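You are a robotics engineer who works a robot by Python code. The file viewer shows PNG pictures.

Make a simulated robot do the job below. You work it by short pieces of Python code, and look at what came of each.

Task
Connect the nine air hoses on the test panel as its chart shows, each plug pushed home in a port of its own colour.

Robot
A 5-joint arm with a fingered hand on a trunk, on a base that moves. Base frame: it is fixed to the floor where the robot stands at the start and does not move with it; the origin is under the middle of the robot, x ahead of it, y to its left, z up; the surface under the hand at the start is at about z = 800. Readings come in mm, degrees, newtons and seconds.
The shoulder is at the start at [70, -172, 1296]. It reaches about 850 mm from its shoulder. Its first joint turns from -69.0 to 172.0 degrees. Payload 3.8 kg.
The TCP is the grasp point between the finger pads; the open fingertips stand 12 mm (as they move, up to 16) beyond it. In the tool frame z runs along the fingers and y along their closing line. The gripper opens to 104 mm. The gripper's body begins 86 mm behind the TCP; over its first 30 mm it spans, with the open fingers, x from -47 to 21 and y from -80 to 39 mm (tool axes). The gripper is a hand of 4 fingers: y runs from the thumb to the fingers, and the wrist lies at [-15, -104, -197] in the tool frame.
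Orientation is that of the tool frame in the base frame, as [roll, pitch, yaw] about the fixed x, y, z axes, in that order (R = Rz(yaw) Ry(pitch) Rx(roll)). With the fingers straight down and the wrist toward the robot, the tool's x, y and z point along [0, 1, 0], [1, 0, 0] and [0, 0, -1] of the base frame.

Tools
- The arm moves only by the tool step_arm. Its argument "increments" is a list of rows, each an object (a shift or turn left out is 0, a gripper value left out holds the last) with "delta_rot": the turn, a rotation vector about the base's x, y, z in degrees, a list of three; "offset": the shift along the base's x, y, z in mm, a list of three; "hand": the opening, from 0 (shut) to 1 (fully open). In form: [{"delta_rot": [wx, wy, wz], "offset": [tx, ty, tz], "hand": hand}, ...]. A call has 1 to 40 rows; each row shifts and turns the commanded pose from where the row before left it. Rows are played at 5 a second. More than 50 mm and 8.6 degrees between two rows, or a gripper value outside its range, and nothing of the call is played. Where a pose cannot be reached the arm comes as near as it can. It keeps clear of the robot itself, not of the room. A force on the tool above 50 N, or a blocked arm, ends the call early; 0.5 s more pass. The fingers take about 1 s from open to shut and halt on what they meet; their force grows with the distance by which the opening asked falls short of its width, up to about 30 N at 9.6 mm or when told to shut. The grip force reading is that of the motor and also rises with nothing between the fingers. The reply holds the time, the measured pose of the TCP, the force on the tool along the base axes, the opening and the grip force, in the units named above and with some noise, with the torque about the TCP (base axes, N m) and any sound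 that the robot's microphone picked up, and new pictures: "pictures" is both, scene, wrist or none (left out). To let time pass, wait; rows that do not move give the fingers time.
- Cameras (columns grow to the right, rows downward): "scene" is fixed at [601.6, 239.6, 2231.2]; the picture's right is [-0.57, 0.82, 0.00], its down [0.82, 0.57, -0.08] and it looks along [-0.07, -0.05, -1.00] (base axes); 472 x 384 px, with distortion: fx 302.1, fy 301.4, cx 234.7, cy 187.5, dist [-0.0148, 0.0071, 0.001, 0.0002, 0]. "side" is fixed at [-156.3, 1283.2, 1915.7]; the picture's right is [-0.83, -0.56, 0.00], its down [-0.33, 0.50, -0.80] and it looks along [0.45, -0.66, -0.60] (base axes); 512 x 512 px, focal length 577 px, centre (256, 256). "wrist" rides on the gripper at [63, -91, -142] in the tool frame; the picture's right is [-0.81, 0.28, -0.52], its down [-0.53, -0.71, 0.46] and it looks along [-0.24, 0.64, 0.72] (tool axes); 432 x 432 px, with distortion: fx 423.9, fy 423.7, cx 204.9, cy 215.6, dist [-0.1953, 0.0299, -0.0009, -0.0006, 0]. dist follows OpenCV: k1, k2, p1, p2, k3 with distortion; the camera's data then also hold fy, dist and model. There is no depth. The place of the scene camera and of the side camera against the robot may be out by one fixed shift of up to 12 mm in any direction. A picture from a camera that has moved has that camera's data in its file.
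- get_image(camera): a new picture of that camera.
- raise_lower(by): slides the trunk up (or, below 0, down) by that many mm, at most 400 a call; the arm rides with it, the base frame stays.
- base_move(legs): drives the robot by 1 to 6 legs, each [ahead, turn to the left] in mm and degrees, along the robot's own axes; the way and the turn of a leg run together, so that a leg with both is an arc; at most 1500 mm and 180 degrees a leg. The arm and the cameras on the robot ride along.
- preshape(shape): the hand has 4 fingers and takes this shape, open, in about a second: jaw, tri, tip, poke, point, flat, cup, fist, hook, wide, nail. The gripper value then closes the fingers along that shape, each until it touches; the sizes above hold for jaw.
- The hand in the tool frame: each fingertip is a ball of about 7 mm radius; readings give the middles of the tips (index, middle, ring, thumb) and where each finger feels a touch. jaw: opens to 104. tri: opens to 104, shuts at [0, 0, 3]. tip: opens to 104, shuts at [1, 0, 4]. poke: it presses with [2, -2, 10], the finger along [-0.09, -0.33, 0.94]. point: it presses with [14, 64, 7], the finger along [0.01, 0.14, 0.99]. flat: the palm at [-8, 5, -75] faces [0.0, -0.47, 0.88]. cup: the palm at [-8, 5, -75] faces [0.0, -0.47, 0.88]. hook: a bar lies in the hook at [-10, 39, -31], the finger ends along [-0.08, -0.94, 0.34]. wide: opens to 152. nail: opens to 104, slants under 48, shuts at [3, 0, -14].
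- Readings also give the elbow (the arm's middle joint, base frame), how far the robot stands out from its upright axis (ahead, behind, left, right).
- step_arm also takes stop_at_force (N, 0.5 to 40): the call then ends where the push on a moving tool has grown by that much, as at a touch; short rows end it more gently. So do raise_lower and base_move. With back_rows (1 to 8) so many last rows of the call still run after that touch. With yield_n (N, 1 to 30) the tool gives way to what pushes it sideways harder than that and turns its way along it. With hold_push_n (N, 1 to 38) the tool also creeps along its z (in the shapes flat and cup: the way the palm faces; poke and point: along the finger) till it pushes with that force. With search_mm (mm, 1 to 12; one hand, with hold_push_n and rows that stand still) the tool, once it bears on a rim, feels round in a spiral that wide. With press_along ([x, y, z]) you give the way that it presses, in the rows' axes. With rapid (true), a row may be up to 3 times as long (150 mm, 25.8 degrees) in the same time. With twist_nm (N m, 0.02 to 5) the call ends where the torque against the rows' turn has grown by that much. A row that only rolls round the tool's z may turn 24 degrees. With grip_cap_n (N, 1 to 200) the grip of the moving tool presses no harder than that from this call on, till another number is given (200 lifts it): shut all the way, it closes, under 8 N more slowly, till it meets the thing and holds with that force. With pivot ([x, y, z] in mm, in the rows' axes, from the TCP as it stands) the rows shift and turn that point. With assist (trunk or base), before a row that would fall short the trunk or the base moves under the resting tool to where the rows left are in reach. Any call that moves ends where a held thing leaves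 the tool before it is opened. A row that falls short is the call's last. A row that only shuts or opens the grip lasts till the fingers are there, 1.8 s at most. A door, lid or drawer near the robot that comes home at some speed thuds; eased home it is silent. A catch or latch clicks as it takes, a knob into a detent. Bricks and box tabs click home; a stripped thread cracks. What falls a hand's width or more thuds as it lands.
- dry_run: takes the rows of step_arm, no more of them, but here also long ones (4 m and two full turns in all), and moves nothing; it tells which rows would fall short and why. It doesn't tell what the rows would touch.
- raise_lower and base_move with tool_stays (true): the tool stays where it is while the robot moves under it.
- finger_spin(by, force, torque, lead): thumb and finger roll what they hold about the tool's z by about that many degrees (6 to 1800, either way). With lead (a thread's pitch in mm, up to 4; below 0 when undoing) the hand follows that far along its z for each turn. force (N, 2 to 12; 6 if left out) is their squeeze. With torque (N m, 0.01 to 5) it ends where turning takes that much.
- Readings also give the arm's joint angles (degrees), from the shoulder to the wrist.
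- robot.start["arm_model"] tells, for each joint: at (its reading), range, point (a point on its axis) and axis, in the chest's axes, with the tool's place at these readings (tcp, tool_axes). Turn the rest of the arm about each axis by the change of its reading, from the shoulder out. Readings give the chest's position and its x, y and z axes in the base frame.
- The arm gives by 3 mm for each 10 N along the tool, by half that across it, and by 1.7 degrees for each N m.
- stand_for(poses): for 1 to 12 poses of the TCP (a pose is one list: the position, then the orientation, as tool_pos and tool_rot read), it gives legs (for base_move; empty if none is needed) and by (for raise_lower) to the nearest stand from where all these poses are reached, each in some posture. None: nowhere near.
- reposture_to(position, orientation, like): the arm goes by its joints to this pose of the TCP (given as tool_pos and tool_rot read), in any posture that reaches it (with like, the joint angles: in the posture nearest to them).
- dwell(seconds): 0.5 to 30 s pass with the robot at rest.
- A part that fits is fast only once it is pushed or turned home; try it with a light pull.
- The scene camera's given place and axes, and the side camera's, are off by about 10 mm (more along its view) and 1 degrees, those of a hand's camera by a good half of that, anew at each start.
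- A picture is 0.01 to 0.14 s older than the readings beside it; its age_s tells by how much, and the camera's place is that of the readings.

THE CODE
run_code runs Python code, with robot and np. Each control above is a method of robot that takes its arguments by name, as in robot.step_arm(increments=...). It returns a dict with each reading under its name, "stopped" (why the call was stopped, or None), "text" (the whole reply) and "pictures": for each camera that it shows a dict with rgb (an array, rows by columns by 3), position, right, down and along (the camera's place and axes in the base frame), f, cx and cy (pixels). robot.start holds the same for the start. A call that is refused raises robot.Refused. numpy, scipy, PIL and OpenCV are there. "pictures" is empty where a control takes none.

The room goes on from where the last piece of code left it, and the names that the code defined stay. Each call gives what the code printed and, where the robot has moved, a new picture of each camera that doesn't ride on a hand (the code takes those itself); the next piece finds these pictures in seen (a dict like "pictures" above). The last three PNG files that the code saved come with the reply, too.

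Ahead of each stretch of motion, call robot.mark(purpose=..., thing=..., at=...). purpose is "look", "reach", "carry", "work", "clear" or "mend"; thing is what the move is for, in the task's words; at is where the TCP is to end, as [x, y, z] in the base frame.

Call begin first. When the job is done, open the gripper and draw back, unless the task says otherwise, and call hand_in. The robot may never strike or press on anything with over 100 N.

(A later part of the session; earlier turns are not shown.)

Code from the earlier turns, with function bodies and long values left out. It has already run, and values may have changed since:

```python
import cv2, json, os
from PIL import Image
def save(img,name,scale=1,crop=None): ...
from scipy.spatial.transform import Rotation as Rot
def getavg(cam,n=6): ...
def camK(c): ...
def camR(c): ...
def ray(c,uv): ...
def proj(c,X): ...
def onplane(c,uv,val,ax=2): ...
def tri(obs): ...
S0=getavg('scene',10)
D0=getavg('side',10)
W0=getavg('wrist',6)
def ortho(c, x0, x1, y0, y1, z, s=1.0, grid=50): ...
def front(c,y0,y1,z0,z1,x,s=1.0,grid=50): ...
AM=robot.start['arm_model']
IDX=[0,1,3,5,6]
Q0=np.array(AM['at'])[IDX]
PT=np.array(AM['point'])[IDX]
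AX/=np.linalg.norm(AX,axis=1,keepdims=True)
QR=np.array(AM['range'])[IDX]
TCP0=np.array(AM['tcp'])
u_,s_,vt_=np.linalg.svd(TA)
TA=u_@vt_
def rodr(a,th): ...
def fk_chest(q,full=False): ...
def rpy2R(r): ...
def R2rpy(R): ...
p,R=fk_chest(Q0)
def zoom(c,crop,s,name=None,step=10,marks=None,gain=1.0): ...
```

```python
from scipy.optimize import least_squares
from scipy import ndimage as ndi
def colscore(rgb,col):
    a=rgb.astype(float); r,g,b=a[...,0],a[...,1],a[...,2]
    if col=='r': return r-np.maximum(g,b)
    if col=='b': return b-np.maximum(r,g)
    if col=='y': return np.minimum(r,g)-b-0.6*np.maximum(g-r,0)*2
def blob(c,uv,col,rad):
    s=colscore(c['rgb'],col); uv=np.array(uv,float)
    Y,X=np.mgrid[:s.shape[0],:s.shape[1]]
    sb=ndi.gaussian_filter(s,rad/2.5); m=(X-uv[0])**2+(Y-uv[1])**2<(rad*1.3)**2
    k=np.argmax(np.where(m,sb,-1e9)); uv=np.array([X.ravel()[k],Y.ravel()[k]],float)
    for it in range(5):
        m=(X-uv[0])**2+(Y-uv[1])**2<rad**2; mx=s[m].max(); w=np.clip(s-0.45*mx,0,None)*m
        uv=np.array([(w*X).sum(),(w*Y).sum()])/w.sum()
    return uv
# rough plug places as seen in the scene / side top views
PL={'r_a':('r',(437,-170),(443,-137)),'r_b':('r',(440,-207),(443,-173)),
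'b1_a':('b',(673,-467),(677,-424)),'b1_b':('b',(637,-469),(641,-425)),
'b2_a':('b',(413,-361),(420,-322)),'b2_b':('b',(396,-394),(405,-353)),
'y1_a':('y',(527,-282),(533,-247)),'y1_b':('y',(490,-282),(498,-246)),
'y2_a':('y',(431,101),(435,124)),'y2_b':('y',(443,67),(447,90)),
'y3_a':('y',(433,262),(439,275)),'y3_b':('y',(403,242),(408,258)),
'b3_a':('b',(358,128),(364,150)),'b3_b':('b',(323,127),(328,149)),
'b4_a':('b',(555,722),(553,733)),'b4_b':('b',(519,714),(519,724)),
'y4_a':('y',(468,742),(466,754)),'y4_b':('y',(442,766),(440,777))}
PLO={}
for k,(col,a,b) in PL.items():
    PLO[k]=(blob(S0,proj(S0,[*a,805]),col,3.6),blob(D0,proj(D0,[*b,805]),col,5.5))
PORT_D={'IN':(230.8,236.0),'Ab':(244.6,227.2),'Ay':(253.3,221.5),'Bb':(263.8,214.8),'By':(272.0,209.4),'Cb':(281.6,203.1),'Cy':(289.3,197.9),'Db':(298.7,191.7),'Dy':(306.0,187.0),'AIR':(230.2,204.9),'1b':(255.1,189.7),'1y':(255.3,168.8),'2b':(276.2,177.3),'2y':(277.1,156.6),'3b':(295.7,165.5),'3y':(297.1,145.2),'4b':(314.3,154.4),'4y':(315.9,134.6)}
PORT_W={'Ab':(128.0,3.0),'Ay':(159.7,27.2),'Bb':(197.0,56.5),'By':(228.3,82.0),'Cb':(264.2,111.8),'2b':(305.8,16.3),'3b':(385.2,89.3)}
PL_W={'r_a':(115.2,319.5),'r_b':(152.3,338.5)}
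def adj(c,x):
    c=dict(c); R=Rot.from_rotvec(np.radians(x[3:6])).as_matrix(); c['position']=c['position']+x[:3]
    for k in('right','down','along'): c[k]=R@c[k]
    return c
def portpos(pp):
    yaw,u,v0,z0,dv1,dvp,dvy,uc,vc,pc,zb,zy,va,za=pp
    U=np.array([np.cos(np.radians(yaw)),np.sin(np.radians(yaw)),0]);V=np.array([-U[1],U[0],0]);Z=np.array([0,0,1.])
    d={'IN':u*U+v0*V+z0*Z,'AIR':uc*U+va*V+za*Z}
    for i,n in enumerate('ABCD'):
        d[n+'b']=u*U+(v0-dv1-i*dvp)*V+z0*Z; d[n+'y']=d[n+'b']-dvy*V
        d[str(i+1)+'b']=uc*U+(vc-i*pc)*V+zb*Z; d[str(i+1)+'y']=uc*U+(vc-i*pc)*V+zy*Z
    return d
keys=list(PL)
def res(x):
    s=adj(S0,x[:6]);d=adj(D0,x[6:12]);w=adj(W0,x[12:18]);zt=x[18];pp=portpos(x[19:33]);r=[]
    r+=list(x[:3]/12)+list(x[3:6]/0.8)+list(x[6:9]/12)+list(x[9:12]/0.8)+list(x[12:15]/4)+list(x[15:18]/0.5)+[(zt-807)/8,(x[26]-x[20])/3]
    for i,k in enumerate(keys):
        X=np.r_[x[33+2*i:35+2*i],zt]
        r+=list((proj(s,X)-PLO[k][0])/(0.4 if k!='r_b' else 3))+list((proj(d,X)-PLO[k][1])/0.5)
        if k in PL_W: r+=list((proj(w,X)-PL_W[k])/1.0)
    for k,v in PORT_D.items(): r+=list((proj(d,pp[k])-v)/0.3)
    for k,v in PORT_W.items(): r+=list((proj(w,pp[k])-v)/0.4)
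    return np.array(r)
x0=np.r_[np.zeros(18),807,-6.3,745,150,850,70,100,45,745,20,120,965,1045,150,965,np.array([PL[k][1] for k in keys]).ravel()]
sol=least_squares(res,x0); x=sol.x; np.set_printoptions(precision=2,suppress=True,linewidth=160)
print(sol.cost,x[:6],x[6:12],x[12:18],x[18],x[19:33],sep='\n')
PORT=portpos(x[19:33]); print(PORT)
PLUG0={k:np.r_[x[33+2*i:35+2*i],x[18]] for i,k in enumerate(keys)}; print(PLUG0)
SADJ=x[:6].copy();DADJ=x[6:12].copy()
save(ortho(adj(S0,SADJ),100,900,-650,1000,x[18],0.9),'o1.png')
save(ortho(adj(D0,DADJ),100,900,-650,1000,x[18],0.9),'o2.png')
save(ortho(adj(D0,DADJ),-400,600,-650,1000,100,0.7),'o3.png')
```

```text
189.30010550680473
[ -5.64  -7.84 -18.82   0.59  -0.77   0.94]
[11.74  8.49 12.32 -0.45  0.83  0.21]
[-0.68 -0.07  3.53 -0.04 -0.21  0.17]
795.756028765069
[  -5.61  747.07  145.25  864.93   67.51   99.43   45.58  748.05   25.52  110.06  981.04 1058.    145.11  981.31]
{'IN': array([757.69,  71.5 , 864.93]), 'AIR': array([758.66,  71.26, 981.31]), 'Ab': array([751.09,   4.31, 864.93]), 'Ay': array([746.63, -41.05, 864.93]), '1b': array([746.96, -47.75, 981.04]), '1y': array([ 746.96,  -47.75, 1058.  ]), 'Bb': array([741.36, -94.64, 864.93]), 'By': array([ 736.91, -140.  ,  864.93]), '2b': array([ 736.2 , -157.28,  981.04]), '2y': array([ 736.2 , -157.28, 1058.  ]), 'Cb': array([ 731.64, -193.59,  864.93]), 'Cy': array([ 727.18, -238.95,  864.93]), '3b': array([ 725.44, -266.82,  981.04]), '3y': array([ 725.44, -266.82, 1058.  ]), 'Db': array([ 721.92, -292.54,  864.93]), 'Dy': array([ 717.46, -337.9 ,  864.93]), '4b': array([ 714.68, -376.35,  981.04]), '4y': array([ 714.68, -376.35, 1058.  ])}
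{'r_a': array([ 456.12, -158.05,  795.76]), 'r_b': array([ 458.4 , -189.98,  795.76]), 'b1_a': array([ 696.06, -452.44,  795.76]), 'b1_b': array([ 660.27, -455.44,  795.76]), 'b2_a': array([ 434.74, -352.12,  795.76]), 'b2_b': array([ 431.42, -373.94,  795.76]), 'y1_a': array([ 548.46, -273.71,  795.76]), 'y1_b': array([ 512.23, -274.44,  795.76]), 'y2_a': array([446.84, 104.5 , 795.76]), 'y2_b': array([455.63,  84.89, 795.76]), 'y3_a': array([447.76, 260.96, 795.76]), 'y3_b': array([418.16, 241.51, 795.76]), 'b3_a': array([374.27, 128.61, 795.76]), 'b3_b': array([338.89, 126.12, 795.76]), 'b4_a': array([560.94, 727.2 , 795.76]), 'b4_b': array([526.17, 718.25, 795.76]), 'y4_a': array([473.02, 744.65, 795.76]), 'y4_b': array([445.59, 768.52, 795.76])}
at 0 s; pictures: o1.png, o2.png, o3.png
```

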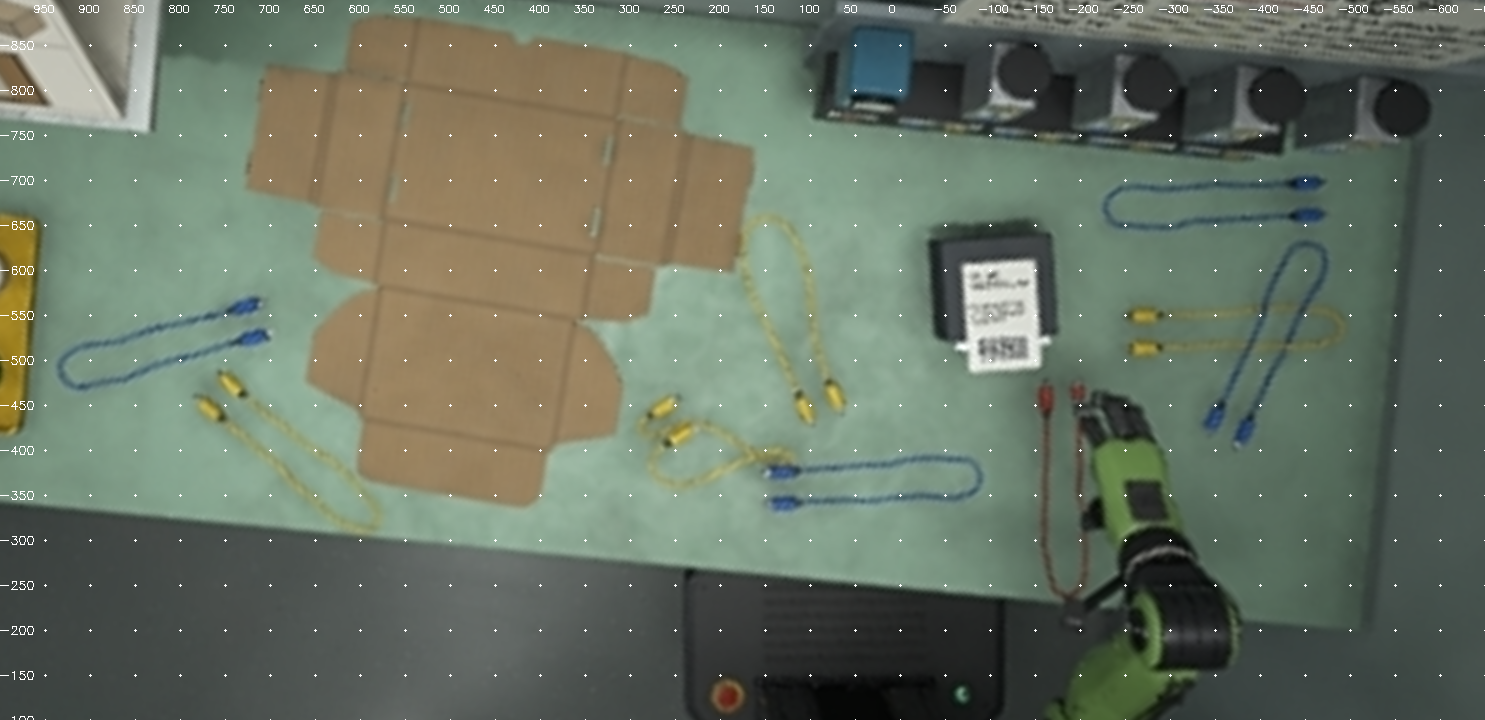

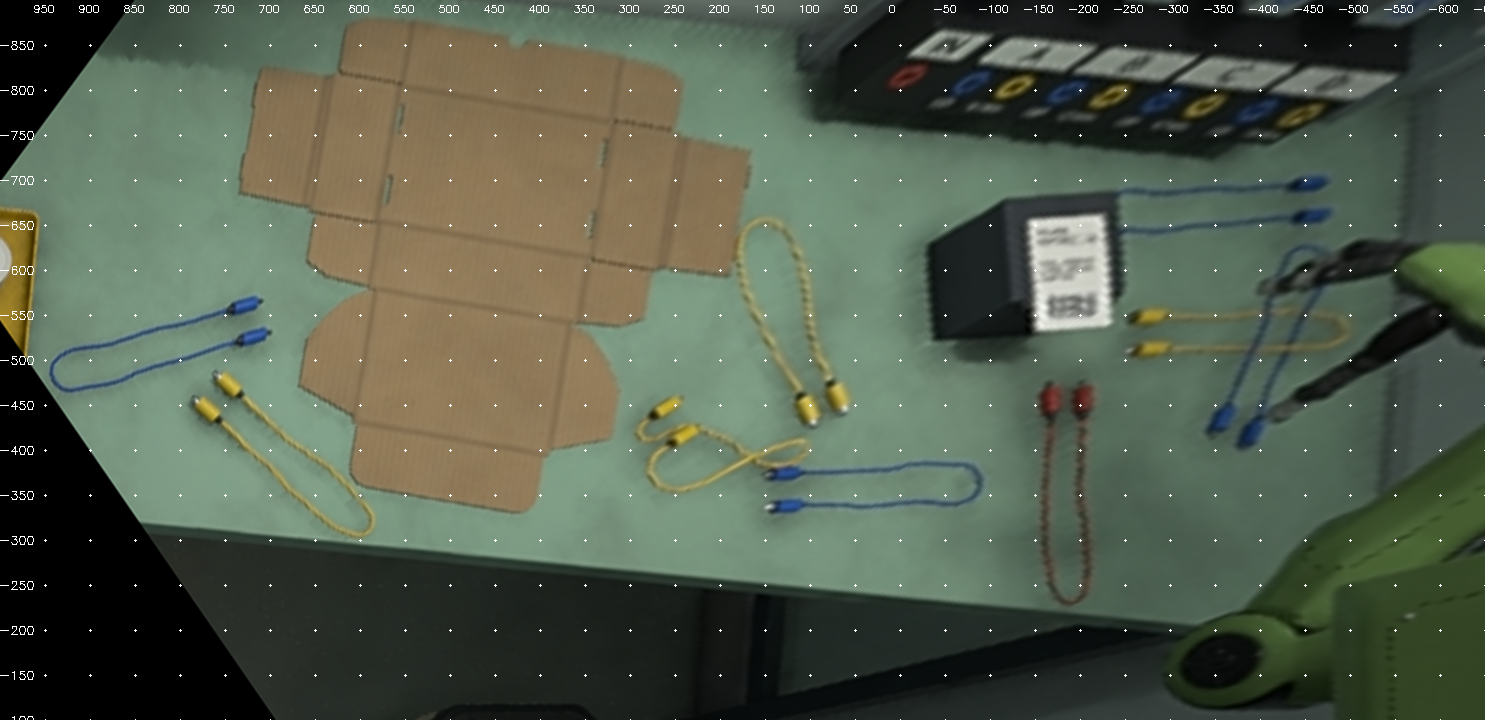

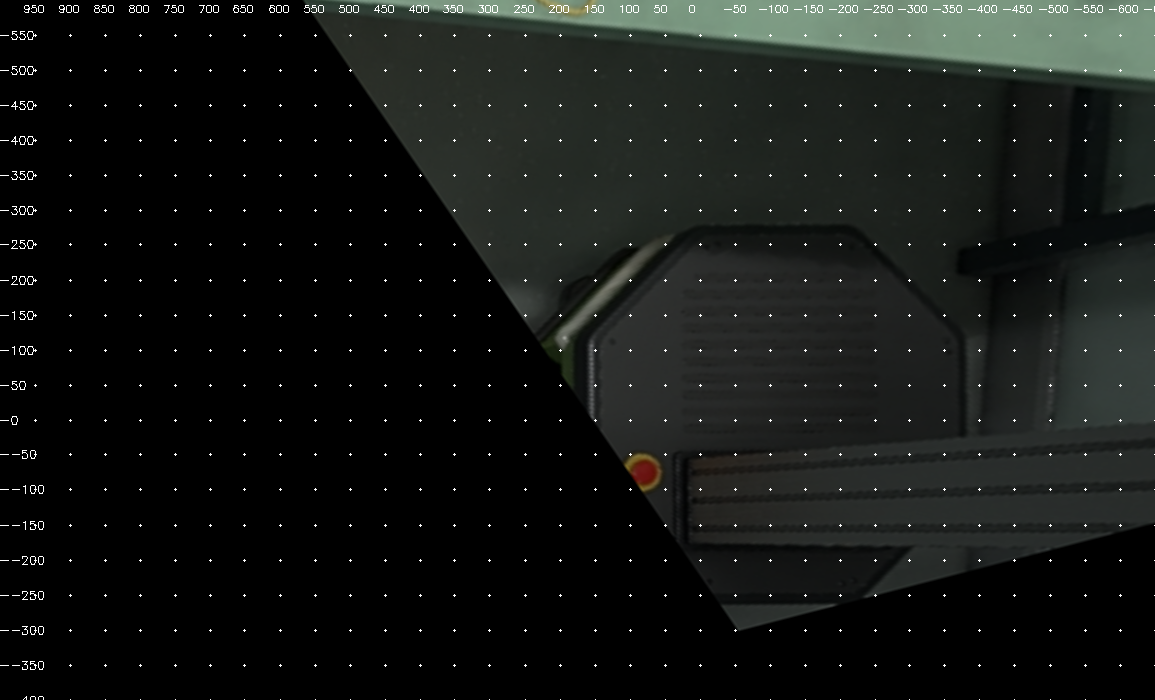

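```python
sA=adj(S0,SADJ); dA=adj(D0,DADJ)
for k,a in {'y2_b':(459,71),'b2_b':(419,-386),'b2_a':(436,-353),'y2_a':(447,104)}.items():
    col=PL[k][0]; PLO[k]=(blob(S0,proj(sA,[*a,796]),col,2.8),blob(D0,proj(dA,[*a,796]),col,4.0))
sol=least_squares(res,x,loss='soft_l1'); x=sol.x
print(sol.cost,x[:6],x[6:12],x[12:18],x[18],x[19:33],sep='\n')
PORT=portpos(x[19:33]); PLUG0={k:np.r_[x[33+2*i:35+2*i],x[18]] for i,k in enumerate(keys)}; print(PLUG0)
SADJ=x[:6].copy();DADJ=x[6:12].copy(); sA=adj(S0,SADJ); dA=adj(D0,DADJ); PP=x[19:33].copy()
lib=r'''
SH=PT[1].copy()
W_T=TA.T@(PT[3]-TCP0); R_T=TA.T@AX[4]
def wrap(a): return (a+180)%360-180
def Rz(d): return rodr(np.array([0,0,1.]),np.radians(d))
def sub1(ax,a,b):
    a=a-ax*(ax@a); b=b-ax*(ax@b); return np.degrees(np.arctan2(ax@np.cross(a,b),a@b))
def abc(A,B,C):
    # A cos + B sin = C
    n=np.hypot(A,B)
    if abs(C)>n: return []
    t=np.arctan2(B,A); d=np.arccos(C/n); return [np.degrees(t+d),np.degrees(t-d)]
def ik_pos(W):
    d=W-SH; e=PT[2]-SH; f=PT[3]-PT[2]; a=AX[2]; fp=f-a*(a@f); out=[]
    for d4 in abc(2*e@fp,2*e@np.cross(a,fp),d@d-e@e-f@f-2*(e@a)*(a@f)):
        q4=wrap(Q0[2]+d4)
        if q4<0: continue
        R4=rodr(a,np.radians(d4)); v=e+R4@f; b=AX[1]; vp=v-b*(b@v); y=AX[0]
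        for d2 in abc(y@vp,y@np.cross(b,vp),y@d-(y@b)*(b@v)):
            q2=wrap(Q0[1]+d2)
            if not -40<q2<150: continue
            R2=rodr(b,np.radians(d2)); d1=sub1(y,R2@v,d); R1=rodr(y,np.radians(d1))
            out.append((np.array([wrap(Q0[0]+d1),q2,q4]),R1@R2@R4))
    return out
def ik_chest(p,R):
    # returns [(q,residual deg)]
    W=p+R@W_T; r=R@R_T; out=[]
    for q3,Ra in ik_pos(W):
        rl=Ra.T@r; e=np.degrees(np.arcsin(np.clip(rl@AX[3],-1,1))-np.arcsin(AX[4]@AX[3]))
        d6=sub1(AX[3],AX[4],rl); Rb=Ra@rodr(AX[3],np.radians(d6))
        d7=sub1(AX[4],TA[:,0],Rb.T@R[:,0])
        out.append((np.r_[q3,wrap(Q0[3]+d6),wrap(Q0[4]+d7)],e))
    return out
def to_chest(B,p,R):
    # B=(x,y,heading,chest z)
    Rb=Rz(B[2]); return Rb.T@(p-np.array([B[0],B[1],B[3]])),Rb.T@R
def fk(B,q,full=False):
    Rb=Rz(B[2]); o=np.array([B[0],B[1],B[3]]); p,R,pts,axs=fk_chest(q,True)
    if full: return Rb@p+o,Rb@R,pts@Rb.T+o,axs@Rb.T
    return Rb@p+o,Rb@R
def qmargin(q): return min((q-QR[:,0]).min(),(QR[:,1]-q).min())
def graspR(psi,s,t,roll=0):
    # plug axis heading psi, nose toward s*x of the tool, tilt t, roll about the plug axis
    a=np.array([np.cos(np.radians(psi)),np.sin(np.radians(psi)),0]); dn=np.array([0,0,-1.]); t=np.radians(t)
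    z=a*np.sin(t)+dn*np.cos(t); xx=s*(a*np.cos(t)-dn*np.sin(t))
    return rodr(a,np.radians(roll))@np.stack([xx,np.cross(z,xx),z],1)
def roots(fun,grid):
    # fun(x)->[(q,e)], roots of e for the low-elbow branch
    from scipy.optimize import brentq
    def g(x):
        o=[v for v in fun(x) if v[0][1]<90]
        return o[0] if o else None
    vals=[g(x) for x in grid]; out=[]
    for i in range(len(grid)-1):
        a,b=vals[i],vals[i+1]
        if a is None or b is None or a[1]*b[1]>0: continue
        try: x=brentq(lambda x:g(x)[1],grid[i],grid[i+1],xtol=1e-3)
        except Exception: continue
        q,e=g(x)
        if abs(e)<0.05: out.append((x,q))
    return out
'''
exec(lib)
q=np.array([30,20,80,-40,50.]); p,R=fk_chest(q); print(ik_chest(p,R))
# printer corners
for n,o in {'top back right':[(W0,(206,133.5)),(dA,(298.5,218))],'top back left':[(W0,(102.5,67)),(dA,(282,235))],'top front left':[(W0,(47,138)),(dA,(312,244))],'bot front left':[(W0,(29,186)),(dA,(310,261.5))],'label fl':[(W0,(51,180)),(dA,(323.5,245))],'label fr':[(W0,(142.5,232.5)),(dA,(334,232.5))]}.items(): print(n,tri(o))
zoom(dA,(330,0,512,330),3.5,'a.png',20,gain=1.5)
zoom(sA,(150,0,350,180),5,'b.png',20,gain=1.5)
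```

```text
25.04220299705076
[  3.07  -1.34 -16.44   0.49  -0.23   0.84]
[ 4.77  7.32  0.25 -0.49  0.33  0.14]
[-0.84 -0.55  2.65 -0.05 -0.03  0.03]
801.2946326460115
[  -5.66  747.13  143.99  862.22   67.13   99.54   45.62  746.7    24.56  109.98  978.98 1055.32  144.46  979.24]
{'r_a': array([ 451.97, -155.92,  801.29]), 'r_b': array([ 453.44, -190.68,  801.29]), 'b1_a': array([ 690.86, -445.49,  801.29]), 'b1_b': array([ 655.21, -448.42,  801.29]), 'b2_a': array([ 430.5 , -344.5 ,  801.29]), 'b2_b': array([ 416.06, -377.68,  801.29]), 'y1_a': array([ 543.85, -266.61,  801.29]), 'y1_b': array([ 507.72, -267.16,  801.29]), 'y2_a': array([442.77, 111.36, 801.29]), 'y2_b': array([456.04,  78.04, 801.29]), 'y3_a': array([443.63, 267.22, 801.29]), 'y3_b': array([414.12, 248.03, 801.29]), 'b3_a': array([370.39, 135.8 , 801.29]), 'b3_b': array([335.14, 133.54, 801.29]), 'b4_a': array([556.6 , 730.01, 801.29]), 'b4_b': array([521.96, 721.29, 801.29]), 'y4_a': array([468.98, 747.84, 801.29]), 'y4_b': array([441.67, 771.66, 801.29])}
[(array([ 30.  ,  20.  ,  80.  , -39.99,  50.  ]), np.float64(0.002874801968188857))]
top back right (array([ 632.33, -143.3 ,  863.9 ]), [array([ 0.2, -0.2]), array([0. , 0.1])])
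top back left (array([626.26, -28.52, 863.21]), [array([-0.5,  0.5]), array([-0.1, -0.2])])
top front left (array([519.3 , -35.05, 866.57]), [array([ 0. , -0.1]), array([0., 0.])])
bot front left (array([520.56, -34.96, 796.49]), [array([ 0.5, -0.8]), array([0.2, 0.2])])
label fl (array([490.43, -56.11, 863.18]), [array([-0.9,  1.2]), array([-0.2, -0.3])])
label fr (array([ 493.04, -131.87,  866.42]), [array([-0.2,  0.3]), array([-0.1, -0.1])])
at 0 s; pictures: a.png, b.png
```

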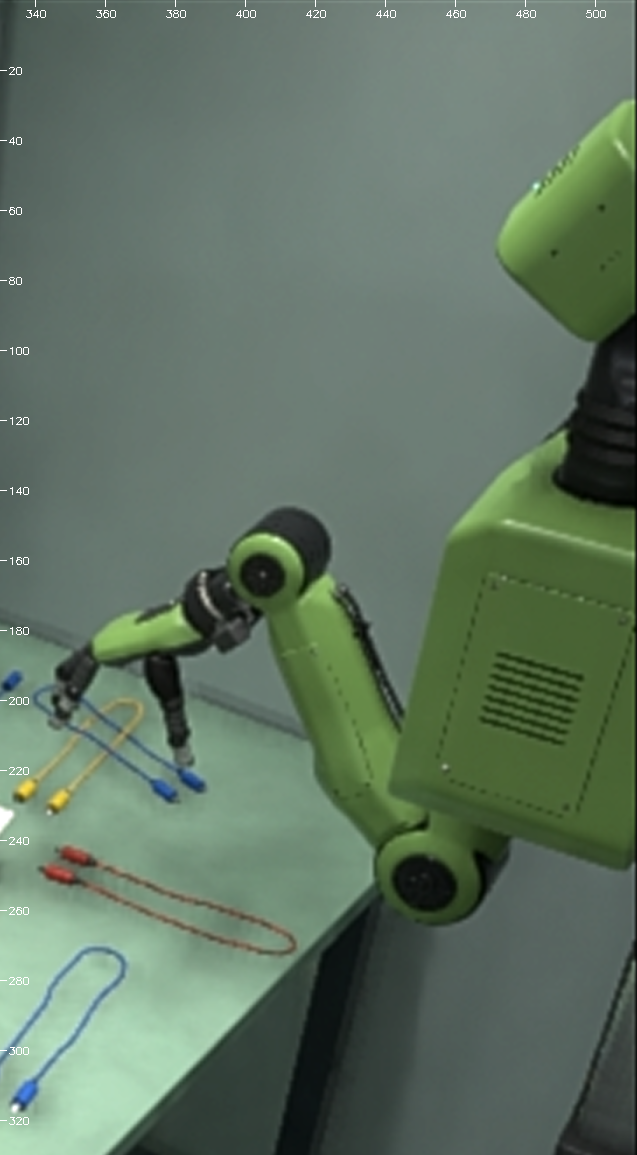

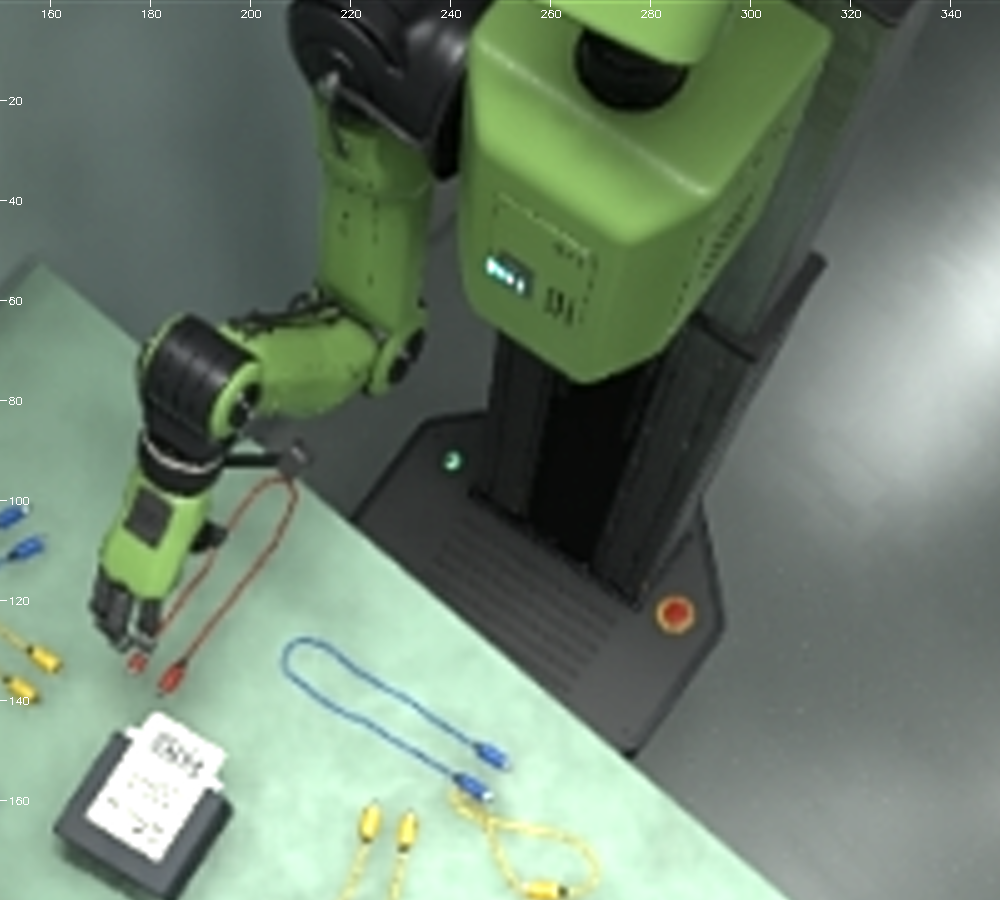

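```python
print('chest corner',tri([(dA,(441,227)),(sA,(284,69))]), tri([(dA,(459,152)),(sA,(291,38))]))
print('elbow hub',tri([(dA,(451,252)),(sA,(231,71))]),'wrist hub',tri([(dA,(405,163.5)),(sA,(198.5,80))]))
print('camera',tri([(dA,(396,181)),(sA,(208.5,91))]))
print('column foot',tri([(dA,(432,507)),(sA,(285,122.5))]))
lib2=r'''
YAW=-5.66; ZT=795.0
def uv(P):
    P=np.asarray(P,float); return P@Rz(YAW)
def xy(P):
    P=np.asarray(P,float); return P@Rz(YAW).T
def sdbox(P,lo,hi):
    d=np.maximum(np.array(lo)-P,P-np.array(hi)); return np.linalg.norm(np.maximum(d,0),axis=1)+np.minimum(d.max(1),0)
BOX={'table':([235,-500,760],[900,1300,795]),'panel':([747,-335,700],[900,178,1100]),'caps':([760,-340,700],[900,60,1135]),'back':([825,-600,0],[1200,1500,3000]),
'wall':([-2000,-900,0],[2000,-497,3000]),'printer':([515,-85,700],[642,36,868]),'label':([490,-85,855],[520,-5,870]),'shelf':([690,800,700],[900,1400,1400])}
HANDPTS=np.array([[8,0,-100,16],[-32,0,-100,16],[8,-45,-110,18],[-32,-45,-110,18],[8,22,-85,16],[-32,22,-85,16],[63,-91,-142,20],[30,-80,-148,10],[-15,-60,-140,40],[-5,-52,-70,16],[-2,-35,-35,12],[7,36,-55,12],[6,26,-28,10],[-32,30,-55,12],[-30,15,-40,11],[-12,15,-40,11]],float)
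def spheres(B,q):
    p,R,pts,axs=fk(B,q,True); S=[np.c_[p+HANDPTS[:,:3]@R.T,HANDPTS[:,3]]]
    sh,el,wr=pts[1],pts[2],pts[3]
    for f in(0,.25,.5,.75): S.append([[*(sh+(el-sh)*f),62 if f==0 else 52]])
    S.append([[*el,58]])
    for f in(.25,.5,.75): S.append([[*(el+(wr-el)*f),50]])
    S.append([[*wr,52]])
    return np.vstack(S)
def clear(B,q,detail=False):
    S=spheres(B,q); P=uv(S[:,:3]); n=len(HANDPTS); out={}
    for k,(lo,hi) in BOX.items():
        d=sdbox(P,lo,hi)-S[:,3]; out[k+'_hand']=d[:n].min(); out[k+'_arm']=d[n:].min()
    if detail: return {k:round(v) for k,v in out.items() if v<60}
    return min(min(v for k,v in out.items() if k.endswith('hand')),min(v for k,v in out.items() if k.endswith('arm'))-20)
HMAX=1485.
def grasp_opts(B3,P,psi,ss=(1,-1),ts=(30,35,40,45,50),roll=0):
    out=[]
    for s in ss:
        for t in ts:
            R=graspR(psi,s,t,roll)
            for h,q in roots(lambda h:ik_chest(*to_chest((*B3,h),P,R)),np.linspace(1000,HMAX,12)):
                out.append(dict(s=s,t=t,h=round(h),q=q.round(0),m=round(qmargin(q)),c=round(clear((*B3,h),q))))
    return out
def ins_opts(B,port,s,t,back=15):
    P=PORT[port]-xy([back,0,0]); out=[]
    for roll,q in roots(lambda ro:ik_chest(*to_chest(B,P,graspR(YAW,s,t,ro))),np.linspace(-120,120,17)):
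        out.append(dict(roll=round(roll),q=q.round(0),m=round(qmargin(q)),c=round(clear(B,q))))
    return out
'''
exec(lib2)
print(uv([[632,-143,0],[626,-28,0],[519,-35,0],[490,-56,0],[493,-132,0]]))
PSI0={'r':0,'b1':-88,'b2':160,'y1':90,'y2':200,'y3':-58,'b3':90,'b4':-77,'y4':38}
import time; t0=time.time()
for k in ['r_a','r_b','b1_a','b1_b','b2_a','y1_a','y2_a','y3_a','b3_a']:
    print(k,[ (o['s'],o['t'],o['h'],o['q'].tolist(),o['c']) for o in grasp_opts((0,0,0),PLUG0[k],PSI0[k.split('_')[0]],ts=(30,40,50)) if o['m']>0])
print(time.time()-t0)
for port in PORT:
    print(port,[(o['roll'],o['q'].tolist(),o['c']) for o in ins_opts((0,0,0,1300),port,1,40) if o['m']>-10])
```

```text
chest corner (array([ 102.51,   99.66, 1170.16]), [array([ 6.3, -2.1]), array([-0.6,  4.4])]) (array([ 106.06,   88.17, 1359.34]), [array([ 6.7, -3. ]), array([-0.9,  5.5])])
elbow hub (array([ 121.17, -120.04,  951.02]), [array([ 0.1, -0. ]), array([-0.,  0.])]) wrist hub (array([ 301.5 , -131.22, 1172.46]), [array([ 0.5, -0.1]), array([-0. ,  0.4])])
camera (array([ 303.76,  -89.25, 1136.16]), [array([ 0.6, -0.2]), array([-0. ,  0.5])])
column foot (array([-73.47, 178.42, 236.79]), [array([-0.4,  0. ]), array([ 0. , -0.2])])
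[[643.02 -79.97   0.  ]
 [625.71  33.88   0.  ]
 [519.92  16.36   0.  ]
 [493.13  -7.4    0.  ]
 [503.61 -82.73   0.  ]]
r_a []
r_b []
b1_a [(-1, 30, 1145, [44.0, 22.0, 58.0, -60.0, -22.0], -16)]
b1_b [(-1, 30, 1233, [34.0, 22.0, 57.0, -50.0, -18.0], 9)]
b2_a []
y1_a []
y2_a []
y3_a []
b3_a []
0.2555818557739258
IN [(66, [50.0, -16.0, 24.0, -40.0, 138.0], 18)]
AIR [(69, [45.0, -18.0, 57.0, -67.0, 138.0], 19)]
Ab [(61, [42.0, -12.0, 43.0, -52.0, 132.0], -5)]
Ay [(58, [39.0, -8.0, 50.0, -57.0, 129.0], -5)]
1b [(58, [41.0, -9.0, 70.0, -79.0, 130.0], 19)]
1y [(59, [46.0, -9.0, 76.0, -90.0, 131.0], 19)]
Bb [(53, [38.0, -4.0, 55.0, -61.0, 126.0], -4)]
By [(49, [36.0, -1.0, 57.0, -63.0, 124.0], 18)]
2b [(47, [40.0, 1.0, 75.0, -84.0, 123.0], 19)]
2y [(47, [46.0, 1.0, 81.0, -95.0, 123.0], 19)]
Cb [(44, [36.0, 4.0, 59.0, -64.0, 121.0], 18)]
Cy [(39, [35.0, 7.0, 59.0, -64.0, 118.0], 18)]
3b [(36, [39.0, 11.0, 76.0, -85.0, 116.0], 19)]
3y [(35, [45.0, 11.0, 81.0, -96.0, 114.0], 19)]
Db [(34, [35.0, 12.0, 58.0, -63.0, 115.0], 18)]
Dy [(30, [36.0, 15.0, 56.0, -61.0, 113.0], 18)]
4b [(25, [39.0, 20.0, 72.0, -80.0, 109.0], 19)]
4y [(24, [45.0, 21.0, 78.0, -91.0, 106.0], 19)]
at 0 s; pictures: none, as the robot has not moved
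```

```python
def feas_rel(x,y,psi,s,ts=(30,38,46,54)):
    best=None
    for t in ts:
        R=graspR(psi,s,t); P=np.array([x,y,802.])
        for h,q in roots(lambda h:ik_chest(*to_chest((0,0,0,h),P,R)),np.linspace(1000,HMAX,9)):
            if qmargin(q)<3: continue
            _,_,pts,_=fk((0,0,0,h),q,True)
            if pts[2][2]<875: continue
            best=(t,h,q,pts[2])
    return best
xs=np.arange(700,-101,-50); ys=np.arange(200,-801,-50)
for s in (1,-1):
    blocks=[]
    for psi in range(-180,180,30):
        blocks.append([f's={s} psi={psi}'.ljust(len(ys))]+[''.join('#' if feas_rel(x_,y_,psi,s) else ('S' if (x_==50 and y_==-150) else '.') for y_ in ys) for x_ in xs])
    for j in (0,6):
        for i in range(len(xs)+1): print(str(xs[i-1] if i else '').rjust(4),' | '.join(b[i] for b in blocks[j:j+6]))
print(ys)
```

```text
| s=1 psi=60            | s=1 psi=90            | s=1 psi=120           | s=1 psi=150          
 700 ................##... | ..........##......... | .....##.............. | ..................... | ..................... | .....................
 650 ...............###... | ..........###........ | ..#..##.............. | ..................... | ..................... | .....................
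 600 ...............###... | ..........##......... | .....##.............. | ..................... | ..................... | .....................
 550 ..............####... | ..........###........ | ...#.##.............. | ..................... | ..................... | .....................
 500 .............#####... | ..........######..... | .....##.............. | ..................... | ..................... | .....................
 450 .............#####... | ..........########... | ....###...#.......... | ..................... | ..................... | .....................
 400 ............######.#. | ..........#########.. | ......#..######..#... | ..........#.......... | ..................... | .....................
 350 ............##.###.#. | .............######.. | ...#..#.########..... | ........#............ | ..................... | .....................
 300 ..................### | ..............######. | .....#..##########... | .........####........ | ..................... | .....................
 250 ...................#. | ...............####.. | ....#..###########... | ........#####..#..... | ..................... | .....................
 200 ...................## | ...............#.##.. | .......###########... | ..........######..... | ..................... | .....................
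 150 ...................#. | .................##.. | ........##########... | ............####..... | ..................... | .....................
 100 ..................... | .....#............... | ........#########.... | .............###..... | ..................... | .....................
  50 .......S............. | .......S............. | .......S########..... | .......S......###.... | .......S............. | .......S.............
   0 ..................... | ..................... | ........########..... | ..................... | ..................... | .....................
 -50 ..................... | ....#................ | ........#######...... | ................#.... | ..................... | .....................
-100 ..................... | ..................... | ........#####........ | ..................... | ..................... | .....................
     s=-1 psi=-180         | s=-1 psi=-150         | s=-1 psi=-120         | s=-1 psi=-90          | s=-1 psi=-60          | s=-1 psi=-30         
 700 ..................... | ..................... | ..................... | ................#.... | ...........##........ | ...###...............
 650 ..................... | ..................... | ..................... | .............####.... | ...........##........ | ...###...............
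 600 ..................... | ..................... | ..................... | .............######.. | ...........##........ | ....##...............
 550 ..................... | ..................... | ................###.. | ............#######.. | ...........###....... | ...#.................
 500 ..................... | ..................... | ...............#####. | ............#######.. | ..........####....... | .............#.......
 450 ..................... | ..................... | ..............####### | ............#######.. | ..........###..###... | ...#........####.....
 400 ..................... | ...............#####. | .............######## | ...........#######.#. | ..........##.######.. | ..........######.....
 350 ................##... | ..............####### | .............######## | ............#..###..# | ............######### | .........#########...
 300 ...............####.. | ..............####### | .............######## | ................####. | ..........#########.. | .........#########...
 250 ..............####### | ..............####### | ................##### | ................##### | ..........##########. | .........#########...
 200 ..............####### | .............######## | ....................# | ...................## | ......##...########.. | .........#########...
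 150 .............#######. | .............######## | ....................# | ....................# | ......##.....#####... | ..........########...
 100 .............######.. | ..............####### | ..................... | ..................... | ......##......#.#..#. | ..........#######....
  50 .......S....#######.# | .......S.......###### | .......S............. | .......S............. | .....##S......#.#.... | .......S..######.....
   0 ............######... | .................#### | ..................... | ..................... | .....##.......#...... | ...........######....
 -50 .............#####... | ...................## | ..................... | ..................... | .....##........#..... | ...........##.#......
-100 .............#####... | ....................# | ..................... | ..................... | ....###.............. | .............#.#.....
     s=-1 psi=0            | s=-1 psi=30           | s=-1 psi=60           | s=-1 psi=90           | s=-1 psi=120          | s=-1 psi=150         
 700 ..................... | ..................... | ..................... | ..................... | ..................... | .....................
 650 ..................... | ..................... | ..................... | ..................... | ..................... | .....................
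 600 ..................... | ..................... | ..................... | ..................... | ..................... | .....................
 550 ..................... | ..................... | ..................... | ..................... | ..................... | .....................
 500 ..................... | ..................... | ..................... | ..................... | ..................... | .....................
 450 ..................... | ..................... | ..................... | ..................... | ..................... | .....................
 400 ..................... | ..................... | ..................... | ..................... | ..................... | .....................
 350 ........#......#..... | ..................... | ..................... | ..................... | ....#................ | .....................
 300 ...........####...... | ..................... | ..................... | ..................... | ..................... | ..............####...
 250 ..........##.##.#.... | ..................... | ..................... | ..................... | .................#... | .............#####...
 200 .............####.... | ..................... | ..................... | ..................... | ....#................ | ............######.#.
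 150 .............####.... | ..................... | ..................... | ..................... | ...#................. | ............##.#.#...
 100 ...............##.... | ..................... | ..................... | ..................... | ...#................. | ...........####......
  50 .......S............. | .......S............. | .......S............. | .......S............. | ....#..S............. | .......S...##........
   0 ..................... | ..................... | ..................... | ..................... | ...##................ | ..........##.#.......
 -50 ..................... | ..................... | ..................... | ..................... | ...#................. | ..........##.........
-100 ..................... | ..................... | ..................... | ..................... | ...###............... | ..........##.........
[ 200  150  100   50    0  -50 -100 -150 -200 -250 -300 -350 -400 -450 -500 -550 -600 -650 -700 -750 -800]
at 0 s; pictures: none, as the robot has not moved
```

```python
lib3=r'''
def vrot(a,th):
    K=np.array([[0,-a[2],a[1]],[a[2],0,-a[0]],[-a[1],a[0],0]]); return np.eye(3)+np.sin(th)[:,None,None]*K+(1-np.cos(th))[:,None,None]*(K@K)
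def mv(R,v): return np.einsum('nij,nj->ni',R,v) if np.ndim(v)==2 else R@v
def mtv(R,v): return np.einsum('nji,nj->ni',R,v)
def vsub1(ax,a,b):
    a=np.atleast_2d(a);b=np.atleast_2d(b); a=a-np.outer(a@ax,ax); b=b-np.outer(b@ax,ax); return np.arctan2(np.cross(a,b)@ax,(a*b).sum(1))
ZAX=np.array([0,0,1.])
def vik(B,p,R):
    # B (N,4), p (N,3), R (N,3,3) -> q (N,5), residual deg (nan if out of reach)
    Rb=vrot(ZAX,np.radians(B[:,2])); pc=mtv(Rb,p-B[:,[0,1,3]]); Rc=np.einsum('nji,njk->nik',Rb,R)
    d=pc+Rc@W_T-SH; e=PT[2]-SH; f=PT[3]-PT[2]; a=AX[2]; fp=f-a*(a@f)
    A_,B_=2*e@fp,2*e@np.cross(a,fp); C=(d*d).sum(1)-e@e-f@f-2*(e@a)*(a@f)
    with np.errstate(invalid='ignore'):
        d4=np.arctan2(B_,A_)+np.arccos(C/np.hypot(A_,B_)); R4=vrot(a,d4); v=e+R4@f; b=AX[1]; y=AX[0]; vp=v-np.outer(v@b,b)
        A2,B2,C2=vp@y,np.cross(b,vp)@y,d@y-(y@b)*(v@b); d2=np.arctan2(B2,A2)-np.arccos(C2/np.hypot(A2,B2))
        R2=vrot(b,d2); d1=vsub1(y,mv(R2,v),d); Ra=vrot(y,d1)@R2@R4
        rl=mtv(Ra,Rc@R_T); res=np.degrees(np.arcsin(np.clip(rl@AX[3],-1,1))-np.arcsin(AX[4]@AX[3]))
        d6=vsub1(AX[3],AX[4],rl); Rb2=Ra@vrot(AX[3],d6); d7=vsub1(AX[4],TA[:,0],mtv(Rb2,Rc[:,:,0]))
    return wrap(Q0+np.degrees(np.stack([d1,d2,d4,d6,d7],1))),res
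def vfk(B,q):
    N=len(q); R=vrot(ZAX,np.radians(B[:,2])); p=B[:,[0,1,3]].astype(float); pts=[]
    for i in range(5):
        pts.append(R@PT[i]+p); Ri=vrot(AX[i],np.radians(q[:,i]-Q0[i])); p=p+mv(R,PT[i]-Ri@PT[i]); R=R@Ri
    return R@TCP0+p,R@TA,np.stack(pts,1)
OCT=np.array([[272,115],[115,309],[-115,309],[-272,115],[-272,-115],[-115,-309],[115,-309],[272,-115],[195,215],[-195,215],[-195,-215],[195,-215],[0,309],[0,-309],[272,0]],float)
def base_clear(B):
    Rb=vrot(ZAX,np.radians(B[:,2]-YAW))[:,:2,:2]; c=uv(np.c_[B[:,:2],np.zeros(len(B))])[:,:2]
    o=np.einsum('nij,kj->nki',Rb,OCT)+c[:,None]; cl=(o[...,1]+497).min(1)
    cl=np.minimum(cl,np.linalg.norm(o-np.array([270,-470]),axis=2).min(1)-40)
    col=np.einsum('nij,kj->nki',Rb,np.array([[-40,140],[-40,-140],[-190,140],[-190,-140],[-70,200.]]))+c[:,None]
    cl=np.minimum(cl,235-col[...,0].max(1))
    ch=np.einsum('nij,kj->nki',Rb,np.array([[120,110],[120,-110.]]))+c[:,None]
    cl=np.minimum(cl,np.maximum(235-ch[...,0].max(1),B[:,3]-170-830))
    return cl
def vclear(B,q,split=False):
    p,R,pts=vfk(B,q); N=len(q); n=len(HANDPTS)
    H=p[:,None]+np.einsum('nij,kj->nki',R,HANDPTS[:,:3]); sh,el,wr=pts[:,1],pts[:,2],pts[:,3]
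    A=np.stack([sh+(el-sh)*f for f in(0,.25,.5,.75,1)]+[el+(wr-el)*f for f in(.25,.5,.75,1)],1); rad=np.r_[HANDPTS[:,3],62,52,52,52,56,48,48,48,50]
    P=uv(np.concatenate([H,A],1).reshape(-1,3)); d=np.full(len(P),1e9)
    for k,(lo,hi) in BOX.items(): d=np.minimum(d,sdbox(P,lo,hi))
    d=d.reshape(N,-1)-rad
    if split: return d[:,:n].min(1),d[:,n:].min(1)
    return np.minimum(d[:,:n].min(1),d[:,n:].min(1)-15)
def vmargin(q): return np.minimum((q-QR[:,0]).min(1),(QR[:,1]-q).min(1))
def solve_h(B3,P,R,hs=None):
    # trunk heights that put the full pose on the arm's manifold
    if hs is None: hs=np.linspace(1020,HMAX,17)
    N=len(B3); K=len(hs); B=np.c_[np.repeat(B3,K,0),np.tile(hs,N)]
    q,e=vik(B,np.broadcast_to(P,(N*K,3)),np.broadcast_to(R,(N*K,3,3))); e=e.reshape(N,K)
    i,j=np.nonzero(e[:,:-1]*e[:,1:]<0); h=hs[j]+(hs[j+1]-hs[j])*e[i,j]/(e[i,j]-e[i,j+1])
    B=np.c_[B3[i],h]; q,e=vik(B,np.broadcast_to(P,(len(B),3)),np.broadcast_to(R,(len(B),3,3))); ok=np.abs(e)<0.5
    return B[ok],q[ok]
def stands(P,psi,B3,ss=(1,-1),ts=(30,35,40,45,50),cmin=6,roll=0):
    out=[]
    for s in ss:
        for t in ts:
            B,q=solve_h(B3,P,graspR(psi,s,t,roll))
            if not len(B): continue
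            ok=(vmargin(q)>4)&(q[:,2]>15); B,q=B[ok],q[ok]
            if not len(B): continue
            c=vclear(B,q); ok=(c>cmin)&(base_clear(B)>30)
            out.append(np.c_[B,np.full(len(B),s),np.full(len(B),t),q,c][ok])
    return np.vstack(out) if out else np.zeros((0,12))
'''
exec(lib3)
print(vik(np.array([[0,0,0,0.]]),p[None],R[None]),q)
gx=np.arange(-100,251,50); gy=np.arange(-150,751,50); gt=np.arange(-60,121,7.5)
B3=np.array([[a,b,c] for a in gx for b in gy for c in gt],float)
ST={}
t0=time.time()
for k in ['r_a','b1_b','b1_a','b2_a','y1_b','y2_a','y3_a','b3_b']:
    ST[k]=stands(PLUG0[k],PSI0[k.split('_')[0]],B3,ts=(32,40,48))
print(time.time()-t0)
def showmap(o):
    L=[]
    for a in gx[::-1]:
        row=''
        for b in gy[::-1]:
            m=o[(o[:,0]==a)&(o[:,1]==b)]; s_=set(m[:,4]); row+='.' if not len(m) else ('B' if len(s_)==2 else ('+' if 1 in s_ else '-'))
        L.append(row)
    return L
ks=list(ST)
for j in (0,4):
    print('     '+' | '.join(k.ljust(len(gy)) for k in ks[j:j+4])); M=[showmap(ST[k]) for k in ks[j:j+4]]
    for i,a in enumerate(gx[::-1]): print(str(a).rjust(4),' | '.join(m[i] for m in M))
print(gy[::-1])
```

```text
(array([[ 30.  ,  20.  ,  80.  , -39.99,  50.  ]]), array([0.])) [ 30.  20.  80. -40.  50.]
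7.624740123748779
     r_a                 | b1_b                | b1_a                | b2_a               
 250 .+++++--........... | ..........----..... | ................... | .......-----.......
 200 ..+++.BBBB--....... | .........--------.. | ................... | .......--------....
 150 ..++++BBBB-------.. | .........--------.. | ................... | ........---------..
 100 ...+++BBBBB-------. | ..........--------. | ................... | ........--------...
  50 ...+++BBBBBB----BB. | ...........-------- | ................... | ..........--.--..-.
   0 ....++++BBBBBBBBBBB | ............------- | ................... | ..........----.-.-.
 -50 .....+++BBBBBBBBBBB | ............------- | ................... | ............-..-...
-100 .....+++BBBBBBBBBBB | .............------ | ................... | ...................
     y1_b                | y2_a                | y3_a                | b3_b               
 250 ................... | -----.............. | B----.---.......... | ++++...............
 200 .........+++++..... | -------............ | BBBB-.---.......... | ++++++++....-......
 150 ..........+++++++.. | ---------.......... | BBBBB+--........... | ++++++++B++B.......
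 100 ..........++++++++. | -----------..-..... | BBBB+BB+..++....... | +++++++++B+B+++++..
  50 ..........++++++++. | ------------.-..-.. | -BBBB-B.+.......... | .++++++++++B++.++.-
   0 ...........+++++++. | ------------.-..-.. | B-BBBBB.++.+-----.. | ++++++++++++++.++..
 -50 ............+++++++ | ------------.-.-.++ | B--BBBBB++--------- | .++++++++++++++BB--
-100 ............+++++++ | ------------.-...++ | B----BBBBB-B------- | .++++++++++++++BBB-
[ 750  700  650  600  550  500  450  400  350  300  250  200  150  100   50    0  -50 -100 -150]
at 0 s; pictures: none, as the robot has not moved
```

```python
def solve_th(Bxyh,P,R,ths=np.arange(-60,121,6.)):
    N=len(Bxyh);K=len(ths); B=np.c_[np.repeat(Bxyh[:,:2],K,0),np.tile(ths,N),np.repeat(Bxyh[:,2],K)]
    q,e=vik(B,np.broadcast_to(P,(N*K,3)),np.broadcast_to(R,(N*K,3,3))); e=e.reshape(N,K)
    i,j=np.nonzero(e[:,:-1]*e[:,1:]<0); th=ths[j]+(ths[j+1]-ths[j])*e[i,j]/(e[i,j]-e[i,j+1])
    B=np.c_[Bxyh[i,:2],th,Bxyh[i,2]]; q,e=vik(B,np.broadcast_to(P,(len(B),3)),np.broadcast_to(R,(len(B),3,3))); ok=np.abs(e)<0.5
    return B[ok],q[ok]
def list_grasp(P,psi,pos,ss=(1,-1),ts=(32,40,48),hs=(1150,1225,1300,1375,1450),cmin=0):
    for s in ss:
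        for t in ts:
            B,q=solve_th(np.array([[*pos,h] for h in hs],float),P,graspR(psi,s,t))
            if not len(B): continue
            ch,ca=vclear(B,q,True); m=vmargin(q); bc=base_clear(B)
            for i in range(len(B)):
                if m[i]>2 and ch[i]>cmin and ca[i]>cmin: print(f'   s{s} t{t} th {B[i,2]:.0f} h {B[i,3]:.0f} q',q[i].round(0),f'clr hand {ch[i]:.0f} arm {ca[i]:.0f} base {bc[i]:.0f}')
for pos in [(0,0),(80,80),(120,150)]:
    print('BASE',pos)
    for k in ['r_a']:
        print(k); list_grasp(PLUG0[k],PSI0[k.split('_')[0]],pos,ss=(1,))
    for th in (0,15,30,45):
        for h in (1250,1400):
            print(' ins th',th,'h',h,{p:[(o['roll'],int(o['q'][2]),o['c']) for o in ins_opts((*pos,th,h),p,1,40) if o['m']>2] for p in('IN','AIR','Bb','Dy','4y')})
```

```text
BASE (0, 0)
r_a
   s1 t32 th 66 h 1300 q [ -56.   43.  118.  -97. -164.] clr hand 13 arm 116 base 115
   s1 t32 th 83 h 1375 q [ -59.   31.   98.  -80. -155.] clr hand 13 arm 116 base 96
   s1 t32 th 98 h 1450 q [ -53.   20.   72.  -64. -150.] clr hand 13 arm 116 base 54
   s1 t40 th 120 h 1450 q [ -53.    8.   55.  -54. -132.] clr hand 7 arm 98 base 11
 ins th 0 h 1250 {'IN': [(68, 44, 18)], 'AIR': [(70, 63, 19)], 'Bb': [(53, 64, -5)], 'Dy': [(29, 66, 18)], '4y': [(24, 79, 19)]}
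 ins th 0 h 1400 {'IN': [], 'AIR': [(67, 34, 19)], 'Bb': [], 'Dy': [], '4y': [(25, 70, 19)]}
 ins th 15 h 1250 {'IN': [(61, 64, 18)], 'AIR': [(62, 78, 19)], 'Bb': [(44, 78, 0)], 'Dy': [(17, 78, 18)], '4y': [(7, 92, 19)]}
 ins th 15 h 1400 {'IN': [], 'AIR': [(61, 58, 19)], 'Bb': [(46, 45, -2)], 'Dy': [(25, 43, 18)], '4y': [(11, 81, 19)]}
 ins th 30 h 1250 {'IN': [(51, 76, 18)], 'AIR': [(50, 88, 19)], 'Bb': [(31, 87, 8)], 'Dy': [(1, 83, 18)], '4y': [(-21, 99, 19)]}
 ins th 30 h 1400 {'IN': [(54, 42, 18)], 'AIR': [(52, 72, 19)], 'Bb': [(37, 59, 4)], 'Dy': [(15, 52, 18)], '4y': [(-7, 86, 19)]}
 ins th 45 h 1250 {'IN': [(36, 82, 18)], 'AIR': [(33, 92, 19)], 'Bb': [(12, 89, 18)], 'Dy': [(-19, 81, 18), (88, 35, 18)], '4y': []}
 ins th 45 h 1400 {'IN': [(44, 55, 18)], 'AIR': [(37, 78, 19)], 'Bb': [(25, 65, 11)], 'Dy': [(4, 53, 18)], '4y': [(-31, 82, 19)]}
BASE (80, 80)
r_a
 ins th 0 h 1250 {'IN': [(64, 81, 18)], 'AIR': [(66, 94, 19)], 'Bb': [(45, 89, -1)], 'Dy': [(18, 83, 18)], '4y': [(8, 96, 19)]}
 ins th 0 h 1400 {'IN': [(61, 47, 18)], 'AIR': [(63, 76, 19)], 'Bb': [(45, 61, -1)], 'Dy': [(23, 50, 18)], '4y': [(12, 86, 19)]}
 ins th 15 h 1250 {'IN': [(55, 93, 18)], 'AIR': [(55, 104, 19)], 'Bb': [(34, 99, 6)], 'Dy': [(5, 91, 18)], '4y': [(-15, 106, 19)]}
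 ins th 15 h 1400 {'IN': [(55, 64, 18)], 'AIR': [(55, 88, 19)], 'Bb': [(39, 73, 3)], 'Dy': [(16, 61, 18)], '4y': [(-2, 94, 19)]}
 ins th 30 h 1250 {'IN': [(42, 101, 18)], 'AIR': [(39, 111, 19)], 'Bb': [(19, 105, 15)], 'Dy': [(-12, 93, 18), (78, 54, 18)], '4y': []}
 ins th 30 h 1400 {'IN': [(48, 75, 18)], 'AIR': [(44, 97, 19)], 'Bb': [(30, 80, 8)], 'Dy': [(9, 65, 18)], '4y': []}
 ins th 45 h 1250 {'IN': [(25, 104, 18), (101, 94, -5)], 'AIR': [], 'Bb': [(-2, 105, 18)], 'Dy': [], '4y': []}
 ins th 45 h 1400 {'IN': [(37, 81, 18)], 'AIR': [(27, 100, 19)], 'Bb': [], 'Dy': [], '4y': []}
BASE (120, 150)
r_a
 ins th 0 h 1250 {'IN': [(56, 95, 18)], 'AIR': [(58, 106, 19)], 'Bb': [(36, 98, 5)], 'Dy': [(9, 85, 18)], '4y': [(-5, 100, 19)]}
 ins th 0 h 1400 {'IN': [(55, 66, 18)], 'AIR': [(56, 90, 19)], 'Bb': [(38, 71, 3)], 'Dy': [(17, 52, 18)], '4y': [(3, 87, 19)]}
 ins th 15 h 1250 {'IN': [(46, 104, 18)], 'AIR': [(45, 115, 19)], 'Bb': [(24, 106, 12)], 'Dy': [(-3, 91, 18)], '4y': []}
 ins th 15 h 1400 {'IN': [(49, 78, 18)], 'AIR': [(47, 100, 19)], 'Bb': [(32, 81, 7)], 'Dy': [(11, 60, 18)], '4y': [(-11, 93, 19)]}
 ins th 30 h 1250 {'IN': [(33, 111, 18)], 'AIR': [], 'Bb': [(8, 110, 18), (113, 70, -15)], 'Dy': [], '4y': []}
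 ins th 30 h 1400 {'IN': [(41, 86, 18)], 'AIR': [(35, 107, 19)], 'Bb': [(23, 86, 12)], 'Dy': [(6, 62, 18)], '4y': []}
 ins th 45 h 1250 {'IN': [(14, 112, 18)], 'AIR': [], 'Bb': [(-13, 108, 18)], 'Dy': [], '4y': []}
 ins th 45 h 1400 {'IN': [], 'AIR': [(17, 108, 19), (68, 108, 19)], 'Bb': [], 'Dy': [], '4y': []}
at 0 s; pictures: none, as the robot has not moved
```

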